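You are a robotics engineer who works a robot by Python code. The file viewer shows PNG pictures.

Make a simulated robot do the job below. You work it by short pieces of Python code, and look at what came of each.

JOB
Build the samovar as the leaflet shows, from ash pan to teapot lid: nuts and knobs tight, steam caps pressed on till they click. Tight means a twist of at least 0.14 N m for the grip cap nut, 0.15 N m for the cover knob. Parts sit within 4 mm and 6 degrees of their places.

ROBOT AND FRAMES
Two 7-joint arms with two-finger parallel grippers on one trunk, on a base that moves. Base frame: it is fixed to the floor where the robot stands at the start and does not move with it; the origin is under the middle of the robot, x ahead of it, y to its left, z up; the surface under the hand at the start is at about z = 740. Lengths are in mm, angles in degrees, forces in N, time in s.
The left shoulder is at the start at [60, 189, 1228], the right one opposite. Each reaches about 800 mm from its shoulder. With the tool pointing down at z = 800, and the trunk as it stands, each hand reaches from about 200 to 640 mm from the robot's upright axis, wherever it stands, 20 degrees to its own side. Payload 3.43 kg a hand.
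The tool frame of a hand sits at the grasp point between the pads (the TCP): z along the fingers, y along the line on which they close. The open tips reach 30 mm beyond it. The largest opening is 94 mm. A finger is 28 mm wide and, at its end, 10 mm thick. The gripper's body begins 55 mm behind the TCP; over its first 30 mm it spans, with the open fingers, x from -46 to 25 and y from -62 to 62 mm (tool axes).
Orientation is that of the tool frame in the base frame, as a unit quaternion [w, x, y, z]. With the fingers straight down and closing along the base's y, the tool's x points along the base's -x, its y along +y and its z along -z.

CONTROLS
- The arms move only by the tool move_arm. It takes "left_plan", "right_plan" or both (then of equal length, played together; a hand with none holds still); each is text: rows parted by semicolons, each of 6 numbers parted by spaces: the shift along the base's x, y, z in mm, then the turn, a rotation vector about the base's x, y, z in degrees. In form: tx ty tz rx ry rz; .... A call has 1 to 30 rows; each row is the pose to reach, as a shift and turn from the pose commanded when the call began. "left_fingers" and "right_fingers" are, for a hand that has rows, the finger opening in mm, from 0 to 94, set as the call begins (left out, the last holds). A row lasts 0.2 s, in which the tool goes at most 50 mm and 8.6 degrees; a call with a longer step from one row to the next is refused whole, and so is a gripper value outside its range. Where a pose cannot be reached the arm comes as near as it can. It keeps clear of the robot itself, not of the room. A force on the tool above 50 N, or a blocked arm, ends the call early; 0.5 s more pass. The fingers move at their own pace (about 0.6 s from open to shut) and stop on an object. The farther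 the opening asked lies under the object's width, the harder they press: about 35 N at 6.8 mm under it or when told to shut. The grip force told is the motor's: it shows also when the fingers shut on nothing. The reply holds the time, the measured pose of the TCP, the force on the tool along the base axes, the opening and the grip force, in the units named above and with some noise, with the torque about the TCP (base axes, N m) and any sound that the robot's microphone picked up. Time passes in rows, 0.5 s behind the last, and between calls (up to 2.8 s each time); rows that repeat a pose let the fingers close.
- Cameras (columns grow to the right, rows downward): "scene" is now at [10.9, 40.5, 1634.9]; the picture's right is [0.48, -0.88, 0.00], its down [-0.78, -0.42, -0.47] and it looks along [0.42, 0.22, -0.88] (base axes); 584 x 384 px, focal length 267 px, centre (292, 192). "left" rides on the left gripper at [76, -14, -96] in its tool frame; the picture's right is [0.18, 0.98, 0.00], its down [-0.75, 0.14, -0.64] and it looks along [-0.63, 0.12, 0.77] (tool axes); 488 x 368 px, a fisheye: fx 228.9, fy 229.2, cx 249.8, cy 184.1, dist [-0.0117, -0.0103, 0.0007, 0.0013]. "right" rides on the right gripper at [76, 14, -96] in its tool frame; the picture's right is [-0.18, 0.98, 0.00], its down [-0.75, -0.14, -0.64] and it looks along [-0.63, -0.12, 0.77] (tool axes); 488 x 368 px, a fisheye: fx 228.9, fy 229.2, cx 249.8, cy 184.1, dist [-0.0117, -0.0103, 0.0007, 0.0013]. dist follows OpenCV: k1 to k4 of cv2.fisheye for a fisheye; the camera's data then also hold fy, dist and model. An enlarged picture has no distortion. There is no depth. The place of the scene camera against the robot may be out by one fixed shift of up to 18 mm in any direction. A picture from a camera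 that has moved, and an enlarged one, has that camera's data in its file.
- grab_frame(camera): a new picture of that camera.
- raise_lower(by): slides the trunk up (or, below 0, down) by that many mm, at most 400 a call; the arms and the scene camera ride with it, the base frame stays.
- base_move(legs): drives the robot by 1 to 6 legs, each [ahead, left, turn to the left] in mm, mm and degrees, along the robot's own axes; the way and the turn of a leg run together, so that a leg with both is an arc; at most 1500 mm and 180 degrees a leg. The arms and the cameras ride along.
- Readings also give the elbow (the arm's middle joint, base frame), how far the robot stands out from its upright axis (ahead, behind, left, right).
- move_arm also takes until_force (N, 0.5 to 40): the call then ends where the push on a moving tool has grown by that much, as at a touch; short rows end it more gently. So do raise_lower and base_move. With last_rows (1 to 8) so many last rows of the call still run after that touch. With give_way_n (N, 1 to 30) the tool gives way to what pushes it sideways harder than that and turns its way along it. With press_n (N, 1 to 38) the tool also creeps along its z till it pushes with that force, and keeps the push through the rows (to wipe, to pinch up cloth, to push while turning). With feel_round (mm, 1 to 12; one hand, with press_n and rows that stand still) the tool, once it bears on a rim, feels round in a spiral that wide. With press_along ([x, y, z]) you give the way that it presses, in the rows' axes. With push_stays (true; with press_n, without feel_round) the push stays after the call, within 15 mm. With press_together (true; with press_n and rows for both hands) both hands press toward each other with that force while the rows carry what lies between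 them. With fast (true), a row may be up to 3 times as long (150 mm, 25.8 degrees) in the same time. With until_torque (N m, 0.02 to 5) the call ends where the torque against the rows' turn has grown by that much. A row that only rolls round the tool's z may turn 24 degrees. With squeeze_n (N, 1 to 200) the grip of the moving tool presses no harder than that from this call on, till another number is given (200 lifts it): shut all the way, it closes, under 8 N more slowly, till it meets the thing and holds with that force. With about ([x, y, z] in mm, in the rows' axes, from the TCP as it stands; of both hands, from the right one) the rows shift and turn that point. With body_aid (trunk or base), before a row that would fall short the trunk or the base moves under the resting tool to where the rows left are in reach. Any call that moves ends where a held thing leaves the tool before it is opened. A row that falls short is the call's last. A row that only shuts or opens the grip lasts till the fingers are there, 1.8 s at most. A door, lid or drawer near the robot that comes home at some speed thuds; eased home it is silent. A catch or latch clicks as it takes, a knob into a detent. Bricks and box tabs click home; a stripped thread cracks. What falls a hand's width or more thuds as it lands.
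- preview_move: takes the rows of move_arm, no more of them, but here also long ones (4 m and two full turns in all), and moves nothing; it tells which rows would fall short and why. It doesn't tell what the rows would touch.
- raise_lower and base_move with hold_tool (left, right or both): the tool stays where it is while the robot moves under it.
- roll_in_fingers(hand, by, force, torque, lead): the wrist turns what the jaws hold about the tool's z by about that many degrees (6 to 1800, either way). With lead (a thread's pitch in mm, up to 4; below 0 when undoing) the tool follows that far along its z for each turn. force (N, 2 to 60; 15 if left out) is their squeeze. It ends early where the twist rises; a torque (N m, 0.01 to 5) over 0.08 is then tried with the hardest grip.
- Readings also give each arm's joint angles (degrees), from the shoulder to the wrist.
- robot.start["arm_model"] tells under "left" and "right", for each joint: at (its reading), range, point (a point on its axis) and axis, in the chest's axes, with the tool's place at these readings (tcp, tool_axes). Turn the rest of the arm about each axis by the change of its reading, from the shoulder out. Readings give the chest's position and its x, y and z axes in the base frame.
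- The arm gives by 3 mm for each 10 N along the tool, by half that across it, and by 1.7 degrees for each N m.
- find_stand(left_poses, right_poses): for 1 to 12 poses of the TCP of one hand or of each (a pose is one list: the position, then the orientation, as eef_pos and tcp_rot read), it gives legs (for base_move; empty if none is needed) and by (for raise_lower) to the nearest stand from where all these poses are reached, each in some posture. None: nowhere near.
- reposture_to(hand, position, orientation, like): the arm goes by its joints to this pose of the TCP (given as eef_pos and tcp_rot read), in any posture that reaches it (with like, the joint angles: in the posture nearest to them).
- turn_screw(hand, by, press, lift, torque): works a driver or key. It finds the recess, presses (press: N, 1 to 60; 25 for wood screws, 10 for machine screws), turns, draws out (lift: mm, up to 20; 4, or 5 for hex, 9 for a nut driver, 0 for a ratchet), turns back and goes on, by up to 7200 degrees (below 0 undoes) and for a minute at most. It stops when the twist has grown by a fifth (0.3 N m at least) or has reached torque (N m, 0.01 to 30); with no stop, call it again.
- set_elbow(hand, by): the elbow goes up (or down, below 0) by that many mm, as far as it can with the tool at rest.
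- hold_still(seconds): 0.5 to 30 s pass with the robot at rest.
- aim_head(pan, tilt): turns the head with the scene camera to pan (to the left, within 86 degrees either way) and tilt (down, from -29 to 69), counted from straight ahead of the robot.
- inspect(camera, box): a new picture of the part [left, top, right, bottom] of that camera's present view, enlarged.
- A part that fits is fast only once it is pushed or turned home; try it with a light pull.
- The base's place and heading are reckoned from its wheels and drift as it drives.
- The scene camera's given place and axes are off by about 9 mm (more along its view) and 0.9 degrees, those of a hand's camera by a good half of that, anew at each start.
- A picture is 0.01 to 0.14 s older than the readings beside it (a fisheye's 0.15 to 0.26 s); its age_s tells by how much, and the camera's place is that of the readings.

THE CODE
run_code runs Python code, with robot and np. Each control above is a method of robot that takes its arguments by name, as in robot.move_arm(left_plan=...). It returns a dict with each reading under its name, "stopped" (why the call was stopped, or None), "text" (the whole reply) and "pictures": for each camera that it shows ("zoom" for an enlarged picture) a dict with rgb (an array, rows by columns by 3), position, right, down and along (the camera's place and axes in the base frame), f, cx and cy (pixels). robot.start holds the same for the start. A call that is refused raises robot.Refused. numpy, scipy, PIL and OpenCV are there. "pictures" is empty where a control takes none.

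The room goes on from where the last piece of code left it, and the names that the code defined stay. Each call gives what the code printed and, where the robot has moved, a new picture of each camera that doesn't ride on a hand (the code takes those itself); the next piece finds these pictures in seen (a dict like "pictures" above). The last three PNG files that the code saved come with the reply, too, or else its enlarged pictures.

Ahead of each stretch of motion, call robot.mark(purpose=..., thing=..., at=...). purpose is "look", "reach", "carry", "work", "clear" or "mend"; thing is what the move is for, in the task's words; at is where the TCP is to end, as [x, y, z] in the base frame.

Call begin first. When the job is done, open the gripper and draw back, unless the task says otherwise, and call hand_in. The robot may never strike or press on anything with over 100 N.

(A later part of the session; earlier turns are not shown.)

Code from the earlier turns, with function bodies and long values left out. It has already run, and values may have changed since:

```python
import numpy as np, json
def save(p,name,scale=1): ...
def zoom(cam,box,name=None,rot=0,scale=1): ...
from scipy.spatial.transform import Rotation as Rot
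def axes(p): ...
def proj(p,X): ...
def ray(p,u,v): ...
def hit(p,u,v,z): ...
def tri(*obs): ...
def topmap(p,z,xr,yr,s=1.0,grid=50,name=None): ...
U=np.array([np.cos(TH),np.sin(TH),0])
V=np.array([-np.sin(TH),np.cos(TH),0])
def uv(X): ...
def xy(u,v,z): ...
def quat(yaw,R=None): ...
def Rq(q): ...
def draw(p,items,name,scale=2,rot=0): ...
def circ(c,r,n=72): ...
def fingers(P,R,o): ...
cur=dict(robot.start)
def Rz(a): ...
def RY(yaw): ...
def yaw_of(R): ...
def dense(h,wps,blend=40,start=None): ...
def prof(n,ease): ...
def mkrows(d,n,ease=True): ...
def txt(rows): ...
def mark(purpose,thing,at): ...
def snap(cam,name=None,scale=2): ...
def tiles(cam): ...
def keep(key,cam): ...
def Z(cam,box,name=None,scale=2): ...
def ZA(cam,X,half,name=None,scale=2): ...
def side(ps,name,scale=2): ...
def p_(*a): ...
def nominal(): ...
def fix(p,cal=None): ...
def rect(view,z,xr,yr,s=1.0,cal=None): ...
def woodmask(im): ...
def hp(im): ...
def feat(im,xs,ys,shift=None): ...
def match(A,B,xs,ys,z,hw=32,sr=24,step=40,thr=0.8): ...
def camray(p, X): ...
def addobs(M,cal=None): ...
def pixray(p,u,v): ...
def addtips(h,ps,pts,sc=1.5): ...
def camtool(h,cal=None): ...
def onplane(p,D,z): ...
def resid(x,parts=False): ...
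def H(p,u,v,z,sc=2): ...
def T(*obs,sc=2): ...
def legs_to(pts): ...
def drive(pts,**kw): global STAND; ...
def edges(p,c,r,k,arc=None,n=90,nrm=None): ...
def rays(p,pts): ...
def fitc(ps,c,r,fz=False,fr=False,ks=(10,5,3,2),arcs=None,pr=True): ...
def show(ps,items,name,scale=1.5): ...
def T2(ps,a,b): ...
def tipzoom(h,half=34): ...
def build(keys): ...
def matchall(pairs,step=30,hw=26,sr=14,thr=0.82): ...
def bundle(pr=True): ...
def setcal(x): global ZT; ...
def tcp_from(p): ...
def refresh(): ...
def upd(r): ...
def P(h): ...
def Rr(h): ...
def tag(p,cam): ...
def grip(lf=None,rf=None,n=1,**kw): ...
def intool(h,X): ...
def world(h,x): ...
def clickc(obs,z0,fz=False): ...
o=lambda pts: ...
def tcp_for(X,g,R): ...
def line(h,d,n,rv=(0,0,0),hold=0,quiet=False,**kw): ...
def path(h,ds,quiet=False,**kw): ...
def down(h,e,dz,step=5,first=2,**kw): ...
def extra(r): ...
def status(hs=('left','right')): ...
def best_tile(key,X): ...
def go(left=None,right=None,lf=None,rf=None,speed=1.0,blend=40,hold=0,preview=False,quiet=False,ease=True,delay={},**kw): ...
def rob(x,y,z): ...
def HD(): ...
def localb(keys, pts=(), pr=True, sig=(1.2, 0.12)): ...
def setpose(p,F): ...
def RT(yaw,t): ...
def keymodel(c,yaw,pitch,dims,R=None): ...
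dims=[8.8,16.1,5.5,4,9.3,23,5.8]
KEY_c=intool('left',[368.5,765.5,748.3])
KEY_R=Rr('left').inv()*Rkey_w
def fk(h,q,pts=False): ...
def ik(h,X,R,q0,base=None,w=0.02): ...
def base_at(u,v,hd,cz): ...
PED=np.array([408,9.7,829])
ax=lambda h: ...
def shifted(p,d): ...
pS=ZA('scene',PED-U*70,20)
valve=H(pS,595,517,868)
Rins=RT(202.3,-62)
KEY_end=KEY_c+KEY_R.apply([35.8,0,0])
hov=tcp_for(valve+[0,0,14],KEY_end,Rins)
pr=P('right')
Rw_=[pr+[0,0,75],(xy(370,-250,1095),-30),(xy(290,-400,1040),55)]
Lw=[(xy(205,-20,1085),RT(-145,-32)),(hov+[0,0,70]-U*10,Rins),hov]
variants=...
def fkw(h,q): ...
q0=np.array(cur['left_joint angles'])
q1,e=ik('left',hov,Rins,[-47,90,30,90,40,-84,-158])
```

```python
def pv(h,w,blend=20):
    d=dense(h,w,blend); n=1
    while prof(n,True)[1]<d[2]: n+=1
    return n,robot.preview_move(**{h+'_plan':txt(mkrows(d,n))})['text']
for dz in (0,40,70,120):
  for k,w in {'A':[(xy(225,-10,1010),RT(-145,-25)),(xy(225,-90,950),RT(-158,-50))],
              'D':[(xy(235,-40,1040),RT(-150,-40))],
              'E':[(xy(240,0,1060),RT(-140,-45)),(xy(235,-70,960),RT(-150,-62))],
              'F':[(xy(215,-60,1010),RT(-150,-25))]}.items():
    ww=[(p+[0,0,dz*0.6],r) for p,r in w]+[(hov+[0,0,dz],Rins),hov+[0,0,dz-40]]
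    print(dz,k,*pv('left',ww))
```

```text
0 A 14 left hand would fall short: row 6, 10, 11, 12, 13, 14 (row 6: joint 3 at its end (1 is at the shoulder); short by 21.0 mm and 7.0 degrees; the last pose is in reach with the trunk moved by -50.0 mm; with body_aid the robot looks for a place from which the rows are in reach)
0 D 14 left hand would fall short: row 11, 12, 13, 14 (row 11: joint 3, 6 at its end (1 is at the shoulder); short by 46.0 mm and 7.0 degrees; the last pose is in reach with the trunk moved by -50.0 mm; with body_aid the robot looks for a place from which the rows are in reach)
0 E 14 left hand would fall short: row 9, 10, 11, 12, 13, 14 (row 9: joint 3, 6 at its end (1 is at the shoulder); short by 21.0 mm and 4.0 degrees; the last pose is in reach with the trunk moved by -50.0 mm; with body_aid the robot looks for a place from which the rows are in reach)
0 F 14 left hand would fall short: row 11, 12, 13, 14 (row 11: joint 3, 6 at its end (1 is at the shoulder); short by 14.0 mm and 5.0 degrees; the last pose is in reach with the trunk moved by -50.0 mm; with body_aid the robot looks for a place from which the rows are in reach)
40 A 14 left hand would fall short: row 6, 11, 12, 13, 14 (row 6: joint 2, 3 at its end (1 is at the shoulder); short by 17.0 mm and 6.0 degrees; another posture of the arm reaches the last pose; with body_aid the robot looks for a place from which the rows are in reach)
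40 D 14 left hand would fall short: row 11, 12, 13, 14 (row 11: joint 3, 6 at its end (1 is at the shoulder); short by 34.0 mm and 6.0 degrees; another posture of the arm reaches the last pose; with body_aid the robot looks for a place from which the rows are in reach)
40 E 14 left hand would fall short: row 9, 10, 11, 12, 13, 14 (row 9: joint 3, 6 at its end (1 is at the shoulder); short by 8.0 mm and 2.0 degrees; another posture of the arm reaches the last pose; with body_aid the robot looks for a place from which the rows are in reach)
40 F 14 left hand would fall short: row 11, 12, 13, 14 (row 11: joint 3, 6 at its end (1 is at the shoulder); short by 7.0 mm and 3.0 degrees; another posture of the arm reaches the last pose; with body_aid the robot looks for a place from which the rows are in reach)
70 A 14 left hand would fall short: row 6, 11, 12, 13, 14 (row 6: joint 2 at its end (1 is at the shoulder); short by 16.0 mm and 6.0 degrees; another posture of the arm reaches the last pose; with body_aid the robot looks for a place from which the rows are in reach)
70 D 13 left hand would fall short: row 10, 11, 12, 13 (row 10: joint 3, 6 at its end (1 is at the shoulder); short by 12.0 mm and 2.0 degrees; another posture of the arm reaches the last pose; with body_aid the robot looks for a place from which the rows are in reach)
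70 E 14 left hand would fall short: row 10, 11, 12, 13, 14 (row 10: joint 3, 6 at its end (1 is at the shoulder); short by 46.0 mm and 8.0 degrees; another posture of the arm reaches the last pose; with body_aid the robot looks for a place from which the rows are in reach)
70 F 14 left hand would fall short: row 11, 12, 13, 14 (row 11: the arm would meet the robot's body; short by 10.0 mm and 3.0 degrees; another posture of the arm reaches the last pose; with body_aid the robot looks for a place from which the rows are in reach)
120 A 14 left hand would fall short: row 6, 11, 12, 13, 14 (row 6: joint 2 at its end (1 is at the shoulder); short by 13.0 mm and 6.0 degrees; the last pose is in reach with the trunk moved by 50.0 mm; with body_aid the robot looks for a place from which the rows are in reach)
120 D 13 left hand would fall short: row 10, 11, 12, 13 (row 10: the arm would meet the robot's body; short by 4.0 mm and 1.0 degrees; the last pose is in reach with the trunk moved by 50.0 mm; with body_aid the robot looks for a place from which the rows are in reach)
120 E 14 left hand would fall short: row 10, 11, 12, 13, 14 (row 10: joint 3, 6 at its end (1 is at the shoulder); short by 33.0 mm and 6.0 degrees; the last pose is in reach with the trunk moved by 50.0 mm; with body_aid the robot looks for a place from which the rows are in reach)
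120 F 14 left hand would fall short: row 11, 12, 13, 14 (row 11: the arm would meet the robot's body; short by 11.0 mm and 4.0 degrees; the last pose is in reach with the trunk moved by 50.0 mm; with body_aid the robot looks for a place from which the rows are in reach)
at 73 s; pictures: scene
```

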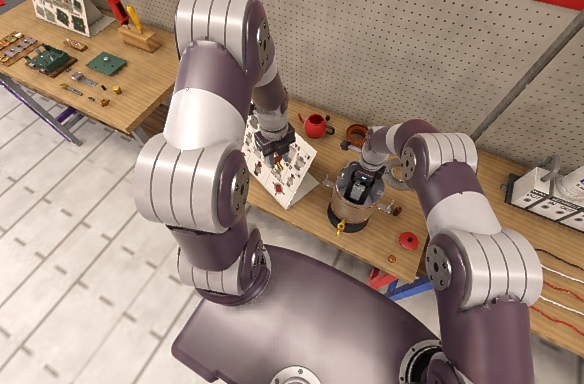

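```python
import itertools
def tilt(bear,t): a=np.radians(bear); return Rot.from_rotvec(np.radians(t)*np.array([np.sin(a),-np.cos(a),0]))
print((tilt(22.3,62)*RY(-157.7)*Rins.inv()).magnitude())
def toolpts(h):
    s=-1 if h=='left' else 1
    pts=[[x,y,z] for x in (-14,14) for y in (-40,0,40) for z in (30,0)]+[[x,y,z] for x in (-46,25) for y in (-64,0,64) for z in (-55,-90,-130)]
    pts+=[[x,s*14+y,z] for x in (62,112) for y in (-20,20) for z in (-90,-135)]+[[x,y,z] for x in (-45,45) for y in (-45,45) for z in (-170,-230)]+[[-70,y,z] for y in (-25,25) for z in (-70,-120)]
    return np.array(pts,float)
LEAF=np.array([[215+(150-0)*s-9*t,185+418*t,750+263*s] for s in np.linspace(0,1,14) for t in np.linspace(0,1,18)])
def clear(h,X,R,top=1016):
    W=X+R.apply(toolpts(h)); d=np.hypot(W[:,0]-PED[0],W[:,1]-PED[1])
    dt=np.hypot(np.maximum(d-81,0),np.maximum(W[:,2]-top,0)).min()
    dl=np.linalg.norm(W[:,None]-LEAF[None],axis=2).min()
    ds=min(np.hypot(np.maximum(np.hypot(*(W[:,:2]-(PED+s*116.3*V)[:2]).T)-16,0),np.maximum(W[:,2]-985,0)).min() for s in (-1,1))
    return dt,dl,ds
def clearpath(h,w,blend=20,**k):
    X,Q,*_=dense(h,w,blend); return np.round(np.min([clear(h,X[i],Q[i],**k) for i in range(0,600,12)]+[clear(h,X[-1],Q[599],**k)],0))
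good=[]
for (u,v,z),bear,t,psi in itertools.product([(240,20,1000),(250,0,1050),(230,-20,970)],(22,5),(30,45),(-120,-140)):
    w=[(xy(u,v,z),tilt(bear,t)*RY(psi)),(hov+[0,0,25],Rins),hov-[0,0,40]]
    n,tx=pv('left',w)
    ok='every row' in tx
    print((u,v,z),bear,t,psi,n,'OK' if ok else tx[28:130],clearpath('left',w) if ok else '')
```

```text
2.898597830398228e-16
(240, 20, 1000) 22 30 -120 14 row 4, 5, 6, 13 (row 4: joint 3, 7 at its end (1 is at the shoulder); short by 21.0 mm and 5.0 degrees 
(240, 20, 1000) 22 30 -140 14 OK [ 30. 113.  89.]
(240, 20, 1000) 22 45 -120 14 row 4, 5, 6, 7, 8, 9, 13 (row 4: joint 2, 3, 7 at its end (1 is at the shoulder); short by 22.0 mm and 
(240, 20, 1000) 22 45 -140 14 OK [ 30. 111.  88.]
(240, 20, 1000) 5 30 -120 14 row 3, 4, 5, 6, 7, 8, 9, 10, 11, 12 (row 3: joint 3, 7 at its end (1 is at the shoulder); short by 10. 
(240, 20, 1000) 5 30 -140 14 row 4, 5, 6, 7, 8, 9, 10, 13 (row 4: joint 3, 7 at its end (1 is at the shoulder); short by 13.0 mm an 
(240, 20, 1000) 5 45 -120 15 row 3, 4, 5, 6, 7, 8, 9, 10, 11, 12, 13, 14, 15 (row 3: joint 2, 3, 7 at its end (1 is at the shoulder 
(240, 20, 1000) 5 45 -140 15 row 4, 5, 6, 7, 8, 9, 10, 11, 12, 13, 14, 15 (row 4: joint 2, 3, 7 at its end (1 is at the shoulder);  
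(250, 0, 1050) 22 30 -120 14 row 9, 13 (row 9: the arm would meet the other arm; short by 19.0 mm and 5.0 degrees; the last pose is 
(250, 0, 1050) 22 30 -140 14 row 13 (row 13: the arm would meet the robot's body; short by 23.0 mm and 0.0 degrees; the last pose i 
(250, 0, 1050) 22 45 -120 14 row 4, 5, 6, 7, 13 (row 4: joint 2, 7 at its end (1 is at the shoulder); short by 14.0 mm and 6.0 degr 
(250, 0, 1050) 22 45 -140 14 row 13 (row 13: the arm would meet the robot's body; short by 21.0 mm and 0.0 degrees; the last pose i 
(250, 0, 1050) 5 30 -120 14 row 4, 5, 6, 7, 8, 9, 10, 11, 12, 13, 14 (row 4: joint 2, 3, 7 at its end (1 is at the shoulder); shor 
(250, 0, 1050) 5 30 -140 14 row 4, 5, 6, 7, 8, 9, 10, 11, 12 (row 4: joint 2, 7 at its end (1 is at the shoulder); short by 6.0 mm 
(250, 0, 1050) 5 45 -120 15 row 3, 4, 5, 6, 7, 8, 9, 10, 11, 12, 13, 14 (row 3: joint 2, 7 at its end (1 is at the shoulder); shor 
(250, 0, 1050) 5 45 -140 15 row 4, 5, 6, 7, 8, 9, 10, 11, 12, 13 (row 4: joint 2, 7 at its end (1 is at the shoulder); short by 8. 
(230, -20, 970) 22 30 -120 14 row 4, 13 (row 4: joint 3, 7 at its end (1 is at the shoulder); short by 32.0 mm and 6.0 degrees; the  
(230, -20, 970) 22 30 -140 14 row 13 (row 13: the arm would meet the robot's body; short by 23.0 mm and 0.0 degrees; the last pose i 
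(230, -20, 970) 22 45 -120 14 row 4, 5, 6, 7, 13 (row 4: joint 2, 3, 7 at its end (1 is at the shoulder); short by 30.0 mm and 8.0 d 
(230, -20, 970) 22 45 -140 14 OK [ 33. 115.  86.]
(230, -20, 970) 5 30 -120 14 row 3, 4, 5, 6, 7, 8, 9, 10, 12 (row 3: joint 3, 7 at its end (1 is at the shoulder); short by 12.0 mm 
(230, -20, 970) 5 30 -140 14 row 4, 5, 6, 7, 8, 9, 13 (row 4: joint 3, 7 at its end (1 is at the shoulder); short by 19.0 mm and 5. 
(230, -20, 970) 5 45 -120 15 row 3, 4, 5, 6, 7, 8, 9, 10, 11, 12, 13, 14 (row 3: joint 2, 3, 7 at its end (1 is at the shoulder); s 
(230, -20, 970) 5 45 -140 15 row 4, 5, 6, 7, 8, 9, 10, 11, 12, 13, 14 (row 4: joint 2, 3, 7 at its end (1 is at the shoulder); shor
at 73 s; pictures: scene
```

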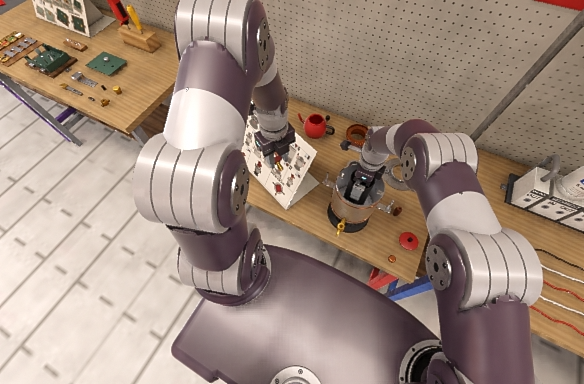

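```python
Lw=[(xy(240,20,1000),tilt(22,45)*RY(-140)),(hov+[0,0,16]+V*25,Rins),hov]
pr=P('right'); Rw_=[pr+[0,0,75],(xy(360,-270,1090),-30),(xy(290,-400,1020),55)]
t=go(left=Lw,right=Rw_,delay={'left':4},preview=True,blend=20); print(clearpath('left',Lw))
if 'every row' in t:
    mark('carry','tap key',hov-[0,0,37])
    go(left=Lw,right=Rw_,delay={'left':4},blend=20)
    kL=ZA('left',valve+[0,0,15],55); kS=ZA('scene',valve+[0,0,15],14); kR=ZA('right',valve+[0,0,15],30)
    it,W=keymodel(world('left',KEY_c),0,0,dims,Rr('left')*KEY_R); it+=[circ(valve,6.3,30),circ(valve,11.5,30)]
    show([kL],it,'a.png',2); show([kS],it,'b.png',2); show([kR],it,'c.png',2)
```

```text
18 every row is in reach
[ 32. 110.  88.]
left [273.8 -47.8 922.6] eef [275.2 -50.3 923.1] uv [ 236.  -146.9  922.6] yaw -157.9 z [0.815, 0.338, -0.471] F [0.0, -0.2, -0.4] T [0.04, 0.0, 0.0] open 32.6 g 34.7 j [-49, 59, 77, 61, 44, -74, -167] elz 1286.5
right [ 415.7 -261.8 1014.6] eef [ 415.9 -261.4 1016.1] uv [ 287.3 -398.4 1014.6] yaw 54.7 z [-0.005, 0.011, -1.0] F [-0.1, -0.1, -0.3] T [-0.04, 0.04, -0.02] open 93.7 g 0.0 j [1, 40, 33, 97, 4, 10, -37] elz 1480.3
t 77.5 base [-37.2, -236.4, 22.2] chest z 1344.5
at 78 s; pictures: scene, a.png, b.png, c.png
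```

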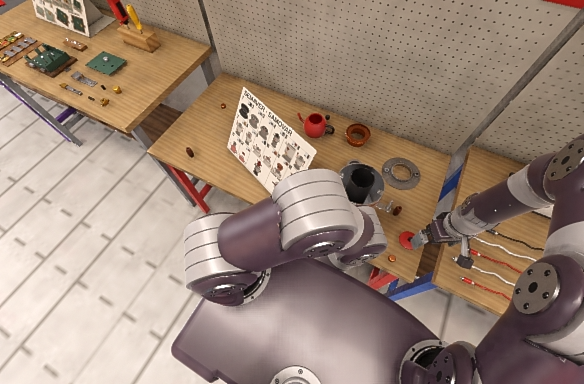

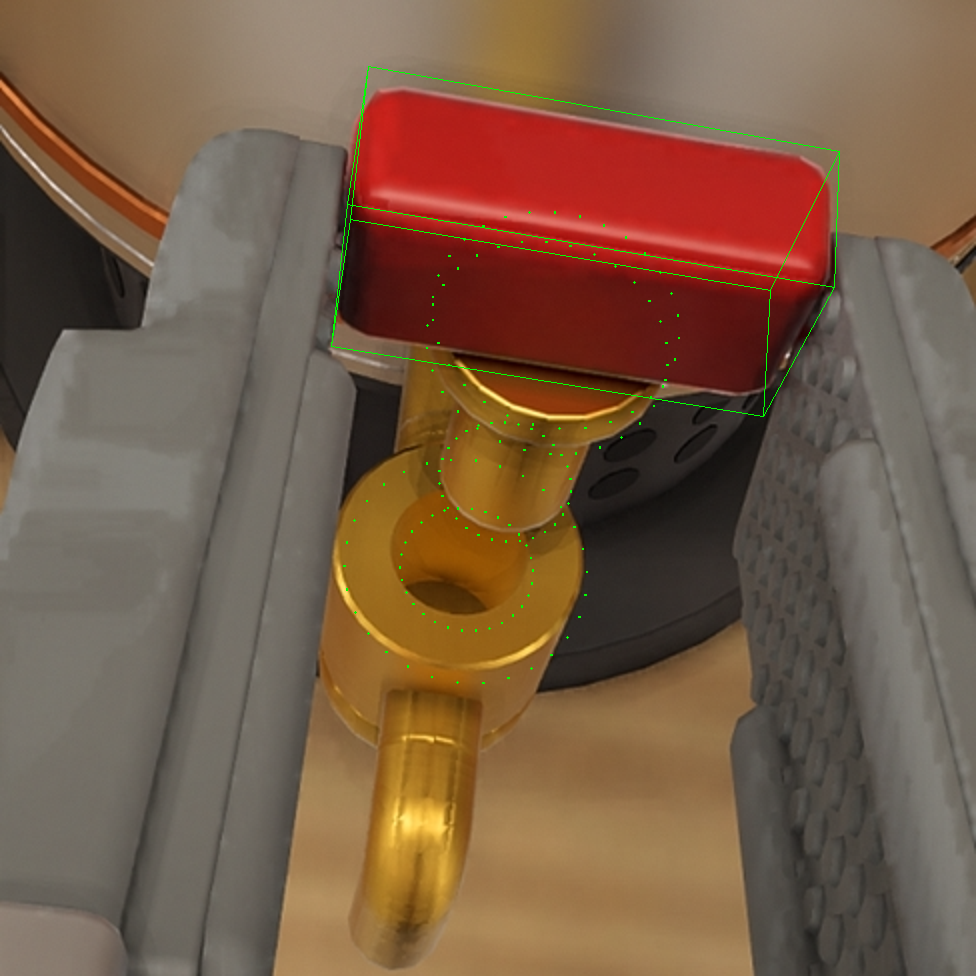

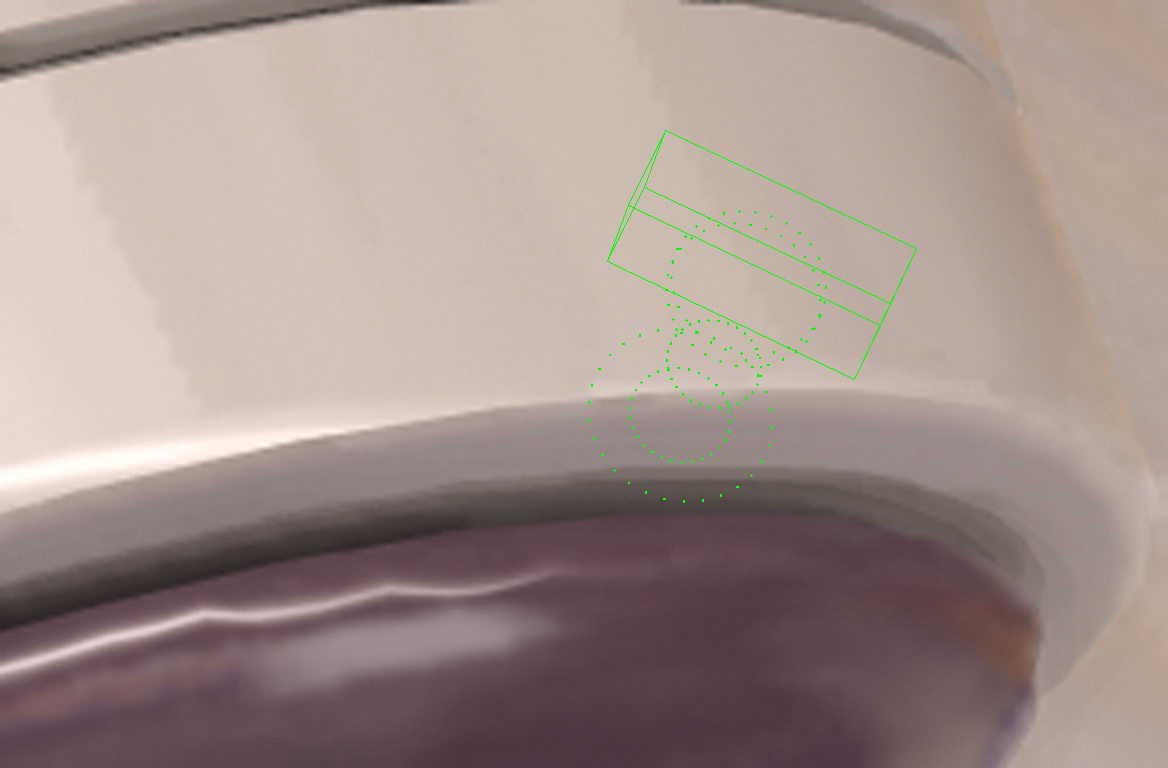

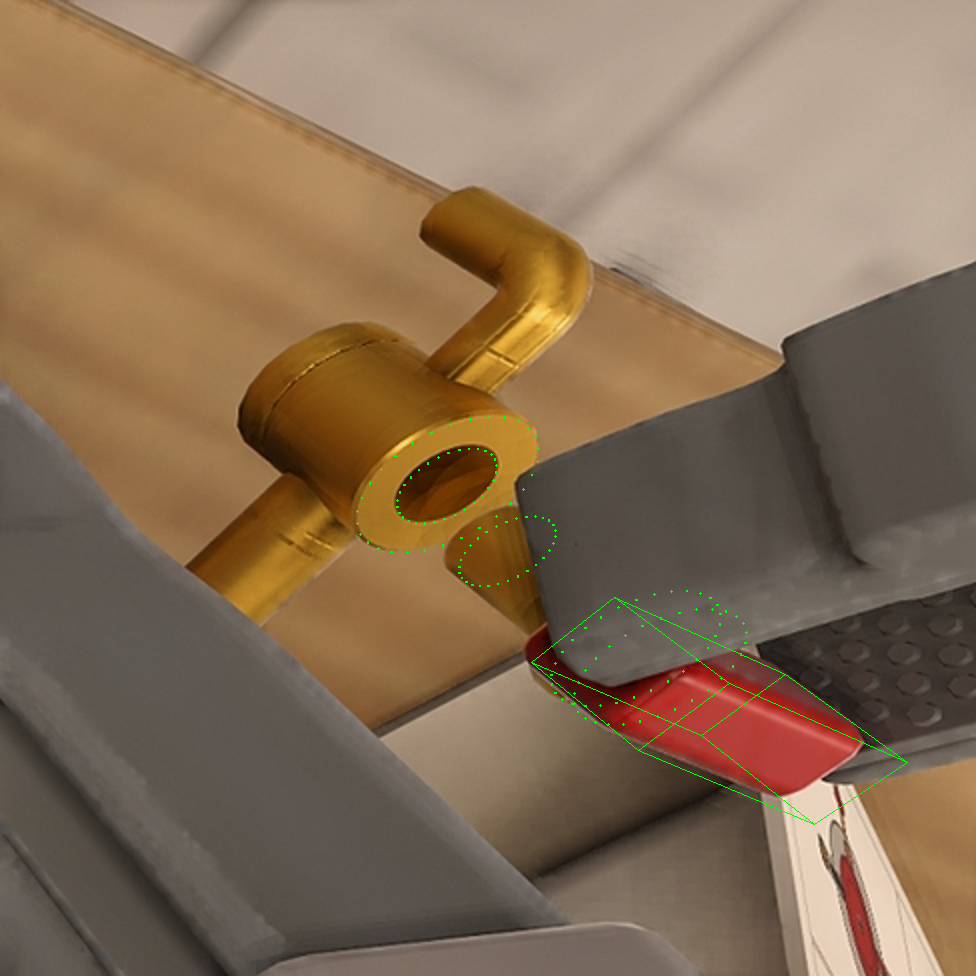

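```python
def tie(p,u,v,X,sc=2):
    o,d=ray(fix(p),u/sc,v/sc); X=np.array(X,float); return shifted(p,(X-o)-d*((X-o)@d))
qL=tie(kL,458,552,valve); qR=tie(kR,447,484,valve)
c1,r1=fitc([qL],valve,6.4,fz=True,ks=(4,2),arcs=[(60,330)]); c2,r2=fitc([qR],valve,6.4,fz=True,ks=(4,2))
se,e=T((qL,507,473),(qR,494,541)); print(se,e,'offset',se-valve,'uv',uv(se-valve))
show([qL,qR],[circ(se,5.75,30),circ(valve,6.4,30)],'a.png',1.5)
```

```text
circle [298.0, -36.04, 868.0] r 6.46 n 88 inl 1.00 med 0.02
circle [297.98, -36.06, 868.0] r 6.51 n 90 inl 1.00 med 0.01
[300.4 -37.6 882.1] [0.0, 0.0] offset [ 2.5 -1.7 14.1] uv [ 1.7 -2.5 14.1]
at 78 s; pictures: a.png
```

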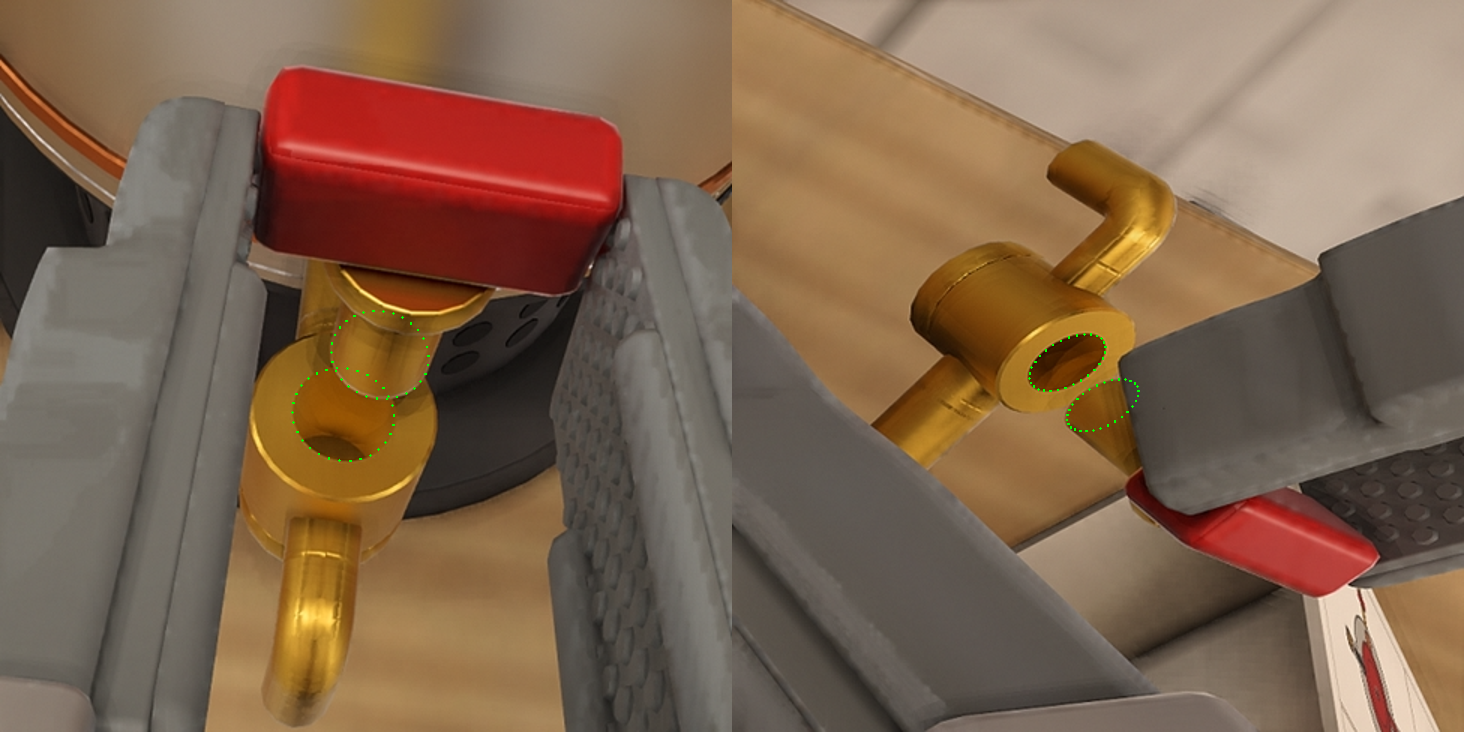

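```python
mark('work','tap key',P('left')+[-2.5,1.7,-37])
path('left',[[-1.8,1.2,-5],[-2.5,1.7,-11]])
kL=ZA('left',valve+[0,0,8],45); kR=ZA('right',valve+[0,0,8],22)
show([kL,kR],[circ(valve,6.47,30),circ(valve,11.5,30)],'a.png',1.5)
```

```text
left [269.8 -46.2 910.6] eef [269.9 -47.3 910.8] uv [ 232.9 -143.9  910.6] yaw -158.0 z [0.815, 0.337, -0.471] F [-0.3, 0.5, -0.5] T [0.01, 0.01, -0.01] open 32.6 g 34.6 j [-49, 67, 66, 68, 43, -77, -164] elz 1271.1
t 79.4 base [-37.2, -236.4, 22.3] chest z 1344.2
at 79 s; pictures: scene, a.png
```

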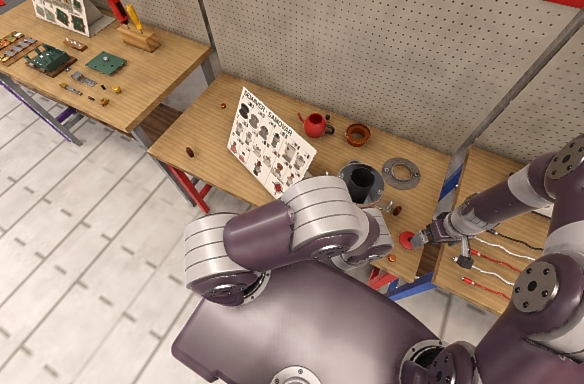

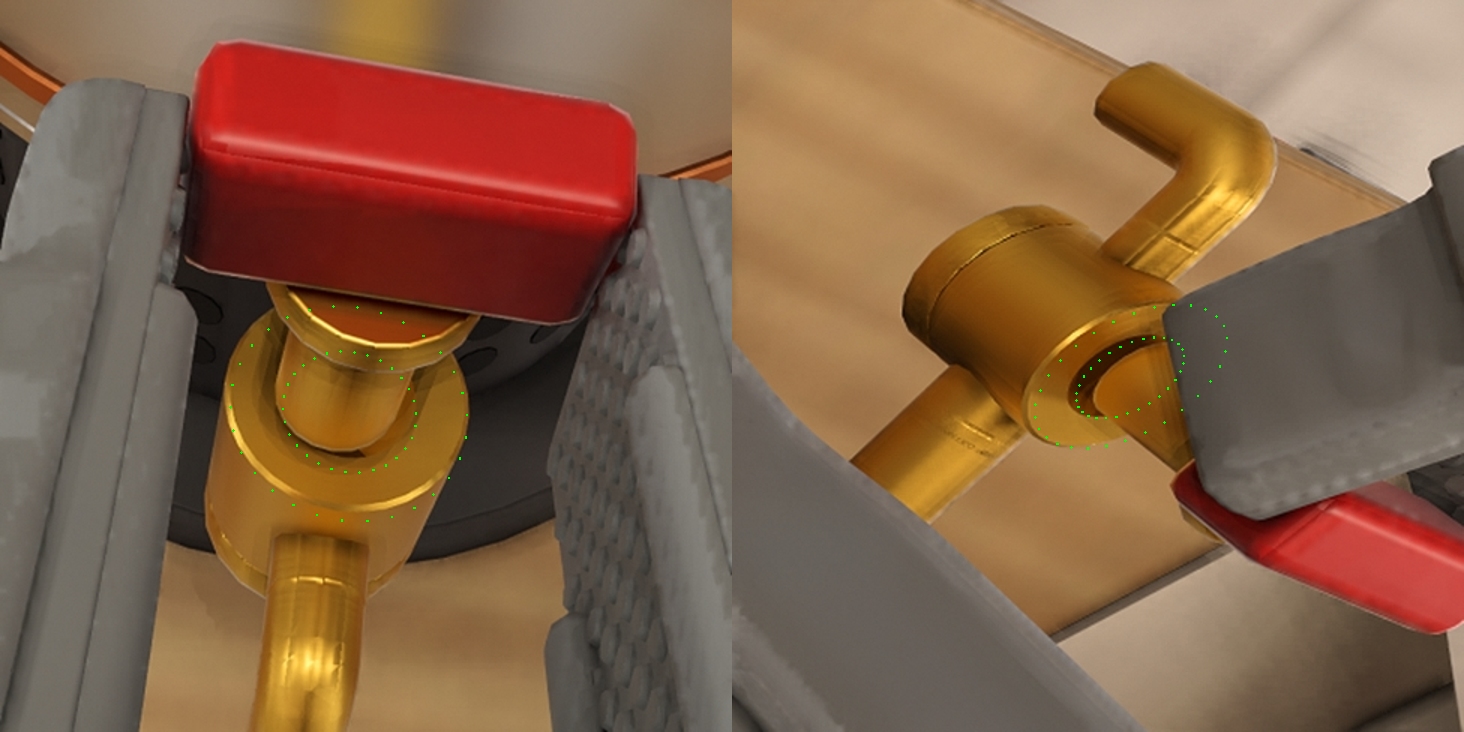

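```python
qL=tie(kL,347,398,valve,1.5); qR=tie(kR,1124-732,376,valve,1.5)
se,e=T((qL,341,394),(qR,1143-732,381),sc=1.5); print(se-valve,e)
d=np.clip(-(se-valve)[:2],-0.8,0.8); z0=P('left')[2]
down('left',d,30,step=3,first=1,until_force=5)
print('went',z0-P('left')[2])
kL=ZA('left',valve+[0,0,8],45); kR=ZA('right',valve+[0,0,8],22); show([kL,kR],[],'a.png',1.5)
```

```text
[-1.   0.5  2. ] [0.0, 0.0]
>> stopped in row 10 (left hand): the force on the tool changed by as much as was asked; the commanded pose now lies on the row's line, as far along as the tool got
left [272.7 -46.3 886.8] eef [271.7 -45.8 887.7] uv [ 235.5 -145.1  886.8] yaw -158.0 z [0.816, 0.337, -0.47] F [-0.6, 0.2, 0.3] T [0.01, 0.05, -0.01] open 32.6 g 34.5 j [-49, 77, 53, 73, 43, -79, -162] elz 1245.3
t 81.8 base [-37.2, -236.4, 22.3] chest z 1340.0
went 23.84031154936133
at 82 s; pictures: scene, a.png
```

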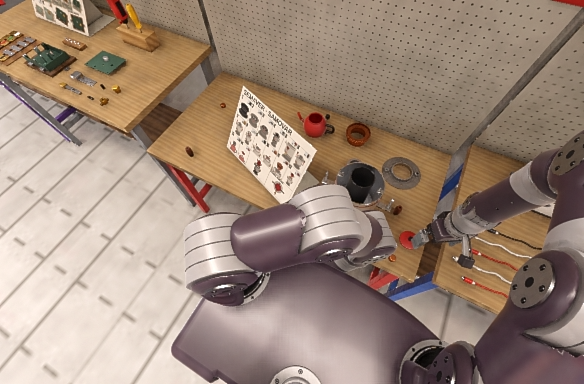

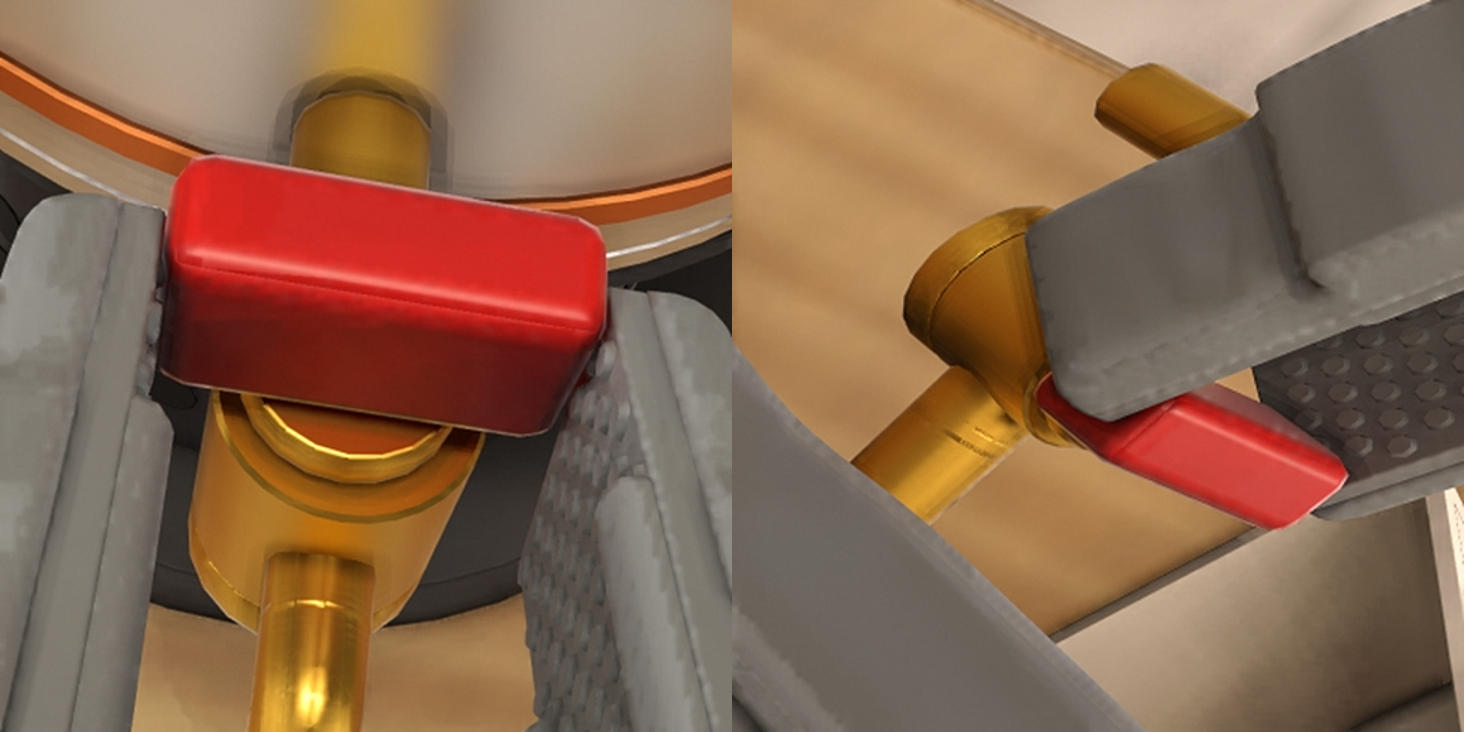

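```python
mark('clear','tap key',rob(385,300,1230))
grip(lf=52)
gS=ZA('scene',[510,-105,830],30,'a.png'); gR=ZA('right',[510,-105,830],75,'b.png')
```

```text
left [273.1 -45.7 887.2] eef [271.6 -46.  888.4] uv [ 236.1 -144.7  887.2] yaw -158.1 z [0.816, 0.337, -0.47] F [-0.6, -0.4, 0.2] T [-0.05, 0.02, -0.02] open 51.6 g 0.1 j [-49, 77, 53, 74, 43, -79, -162] elz 1242.9
t 82.4 base [-37.2, -236.4, 22.3] chest z 1340.1
at 82 s; pictures: scene, a.png, b.png
```

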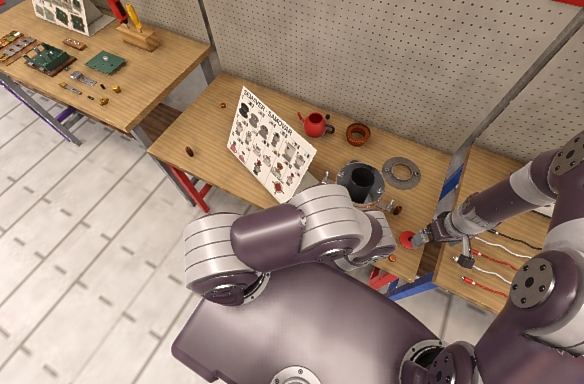

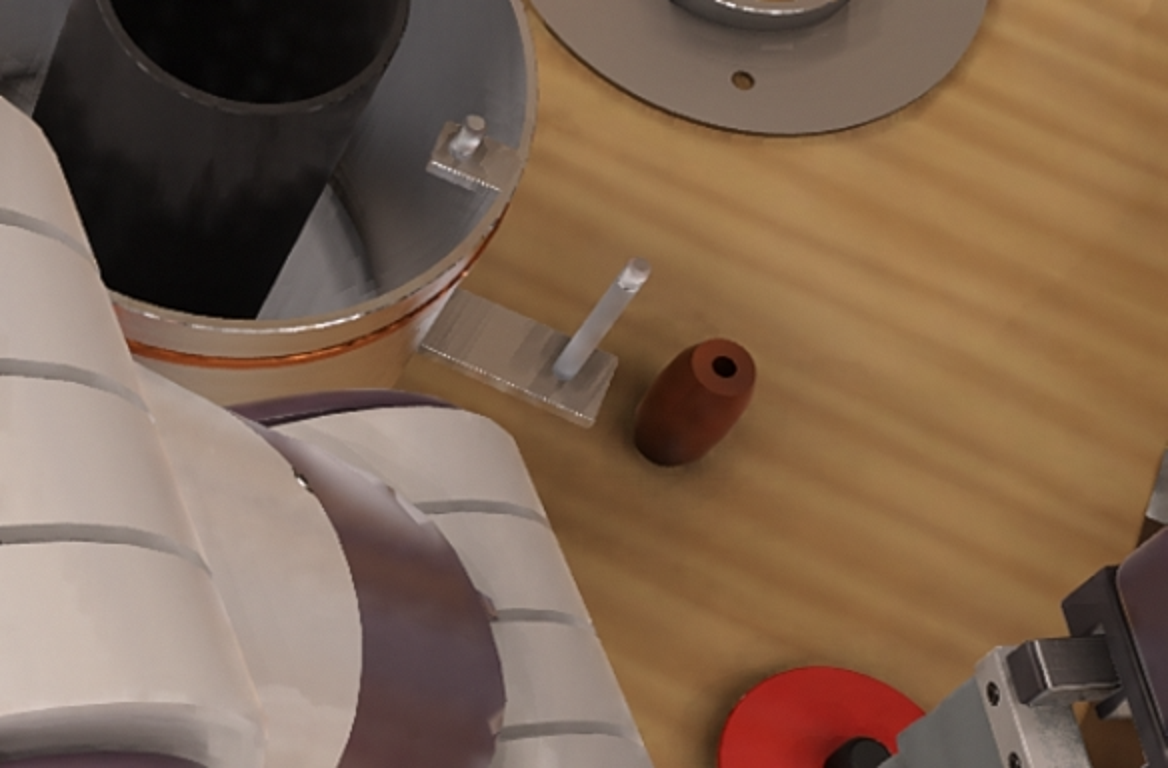

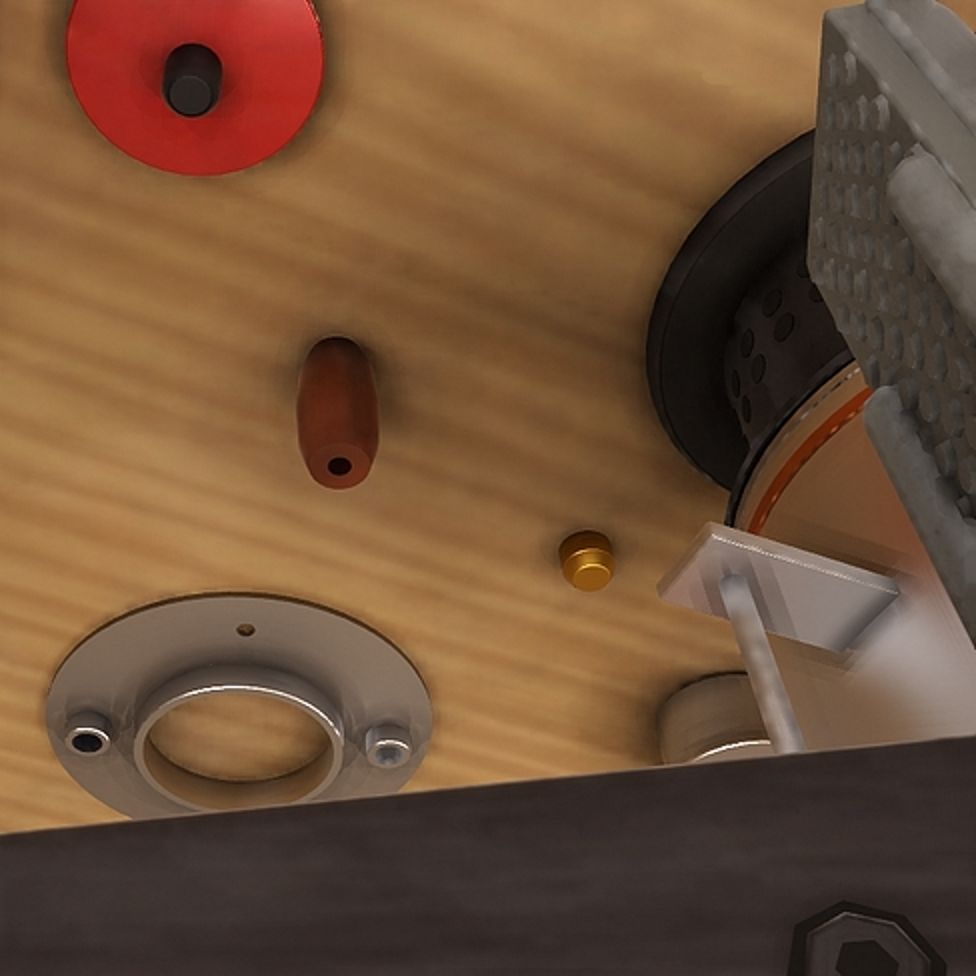

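```python
gA,e=T((gS,724,367),(gR,339,466)); print('gripA top',gA,uv(gA),e,H(gS,724,367,795),H(gR,339,466,795))
sR=H(gS,638,265,964.3); print('stud top',sR,uv(sR),'base',T((gS,565,372),(gR,735,585)),'cover stud',uv(H(gS,474,123,994.5)))
print('nutA',uv(H(gR,593,577,757)))
pl=P('left'); zl=Rr('left').apply([0,0,1])
Lw=[pl-U*14+[0,0,30],(xy(225,-100,945),Rins),(xy(240,20,1000),tilt(22,45)*RY(-140)),(xy(255,90,1120),RY(-95)),(rob(385,290,1230),RY(-20))]
gA0=np.array([*H(gR,339,466,795)[:2],795])
Rw_=[(gA0+[0,0,235],125)]
print(go(left=Lw,right=Rw_,preview=True,blend=15,delay={'right':6}),clearpath('left',Lw,15),clearpath('right',Rw_))
print([np.round(clear('right',gA0+[0,0,z],RY(125))) for z in (115,50,-6)])
```

```text
gripA top [ 552.  -114.5  790.8] [ 468.9 -312.9  790.8] [0.3, 0.3] [ 549.1 -114.8  795. ] [ 549.9 -117.   795. ]
stud top [449.7 -96.4 964.3] [ 380.9 -257.8  964.3] base (array([451.6, -97. , 899. ]), [0.4, 0.4]) cover stud [ 380.4 -206.2  994.5]
nutA [ 510.2 -192.2  757. ]
23 every row is in reach
every row is in reach [ 32. 112.  88.] [ 89. 297.  43.]
[array([ 36., 284.,  10.]), array([ 36., 287.,  10.]), array([ 36., 302.,  10.])]
at 82 s; pictures: scene
```

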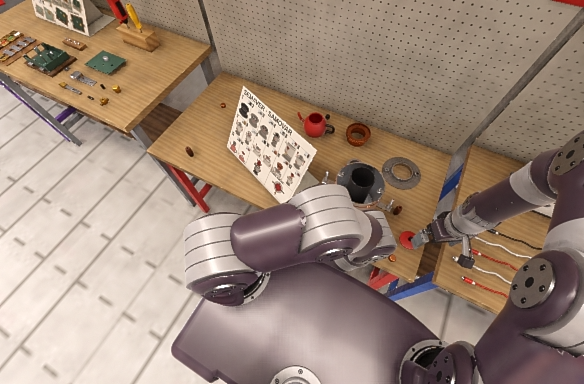

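```python
def toolpts(h):
    s=-1 if h=='left' else 1
    pts=[[x,y,z] for x in (-14,14) for y in (-36,0,36) for z in (30,0,-30)]+[[x,y,z] for x in (-27,27) for y in (-64,-32,0,32,64) for z in (-55,-90,-130)]
    pts+=[[x,s*14+y,z] for x in (62,112) for y in (-20,20) for z in (-90,-135)]+[[45*np.cos(a),45*np.sin(a),z] for a in np.arange(0,6.28,0.5) for z in (-130,-170,-230)]+[[-58,y,z] for y in (-24,0,24) for z in (-60,-120)]
    return np.array(pts,float)
PED=np.array([*(sR+116.3*V)[:2],829]); print(PED,uv(PED))
gA0=np.array([550.5,-115.5,795])
for y in (100,112,125,140,155): print(y,np.round(clear('right',gA0,RY(y))))
Rw_=[(gA0+[0,0,225],140)]
mark('reach','grip (left hand draws back from the tap key)',gA0+[0,0,225])
go(left=Lw,right=Rw_,blend=15,delay={'right':8},rf=44)
kS=ZA('scene',valve+[0,0,8],14,'a.png')
```

```text
[406.2  11.5 829. ] [ 380.9 -141.5  829. ]
100 [ 52. 306.  17.]
112 [ 49. 308.  20.]
125 [ 50. 309.  31.]
140 [ 53. 307.  25.]
155 [ 49. 308.  25.]
left [ 207.7  178.3 1229.1] eef [ 206.9  176.2 1230. ] uv [ 259.3   87.5 1229.1] yaw -20.0 z [0.0, 0.005, -1.0] F [-1.0, 0.3, 0.3] T [0.01, 0.0, 0.0] open 51.6 g 0.0 j [18, 14, 12, 116, 0, 38, -59] elz 1628.5
right [ 551.7 -114.6 1021.2] eef [ 551.  -113.9 1020. ] uv [ 468.6 -312.9 1021.2] yaw 139.8 z [-0.004, 0.002, -1.0] F [-0.6, -0.6, 0.0] T [0.01, -0.02, 0.0] open 43.7 g 0.0 j [-8, 72, 7, 54, 0, 46, -109] elz 1387.7
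t 88.3 base [-37.2, -236.4, 22.3] chest z 1344.1
at 88 s; pictures: scene, a.png
```

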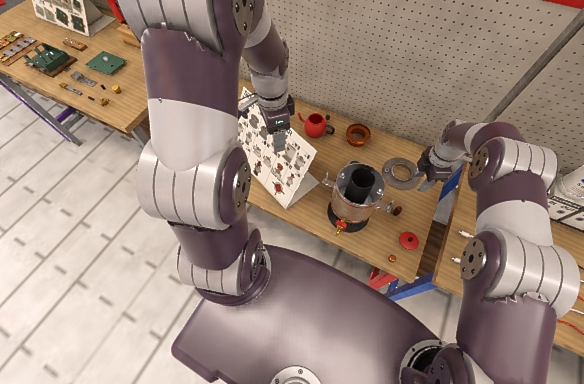

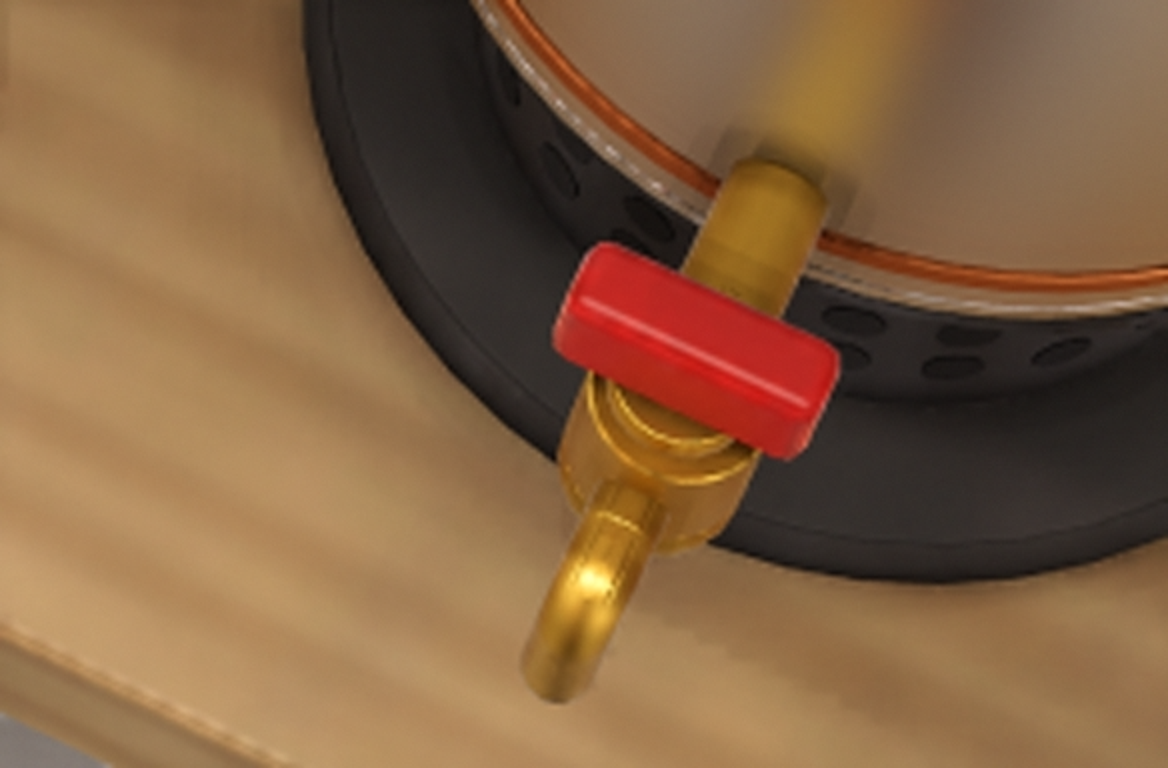

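```python
mark('reach','grip',gA0+[0,0,-5])
r=upd(robot.raise_lower(by=-130)); extra(r); status()
gR=ZA('right',gA0-[0,0,15],50); gS=ZA('scene',gA0,12)
ch,rh=fitc([gR],gA0,3.6,fz=True,ks=(14,8,4,2)); 
show([gR],[circ(ch,rh,30),circ(ch,9.5,30),circ([*ch[:2],741],9.5,30),circ([*ch[:2],768],13,30)],'a.png',2); show([gS],[],'b.png',2)
```

```text
left [ 206.9  178.3 1098.5] eef [ 206.8  177.6 1098.9] uv [ 258.6   87.8 1098.5] yaw -20.0 z [0.003, 0.006, -1.0] F [0.0, -0.3, 0.1] T [-0.01, -0.02, 0.02] open 51.6 g 0.1 j [18, 14, 12, 116, 0, 38, -59] elz 1499.3
right [ 552.1 -114.3  892. ] eef [ 549.9 -113.2  891.6] uv [ 469.  -312.8  892. ] yaw 139.7 z [-0.001, 0.001, -1.0] F [0.5, 0.2, 0.2] T [0.01, 0.0, -0.01] open 43.7 g 0.0 j [-8, 72, 6, 55, 0, 46, -109] elz 1258.2
t 90.5 base [-37.2, -236.4, 22.3] chest z 1214.6
circle [553.31, -116.04, 795.0] r 3.65 n 90 inl 1.00 med 0.00
at 90 s; pictures: scene, a.png, b.png
```

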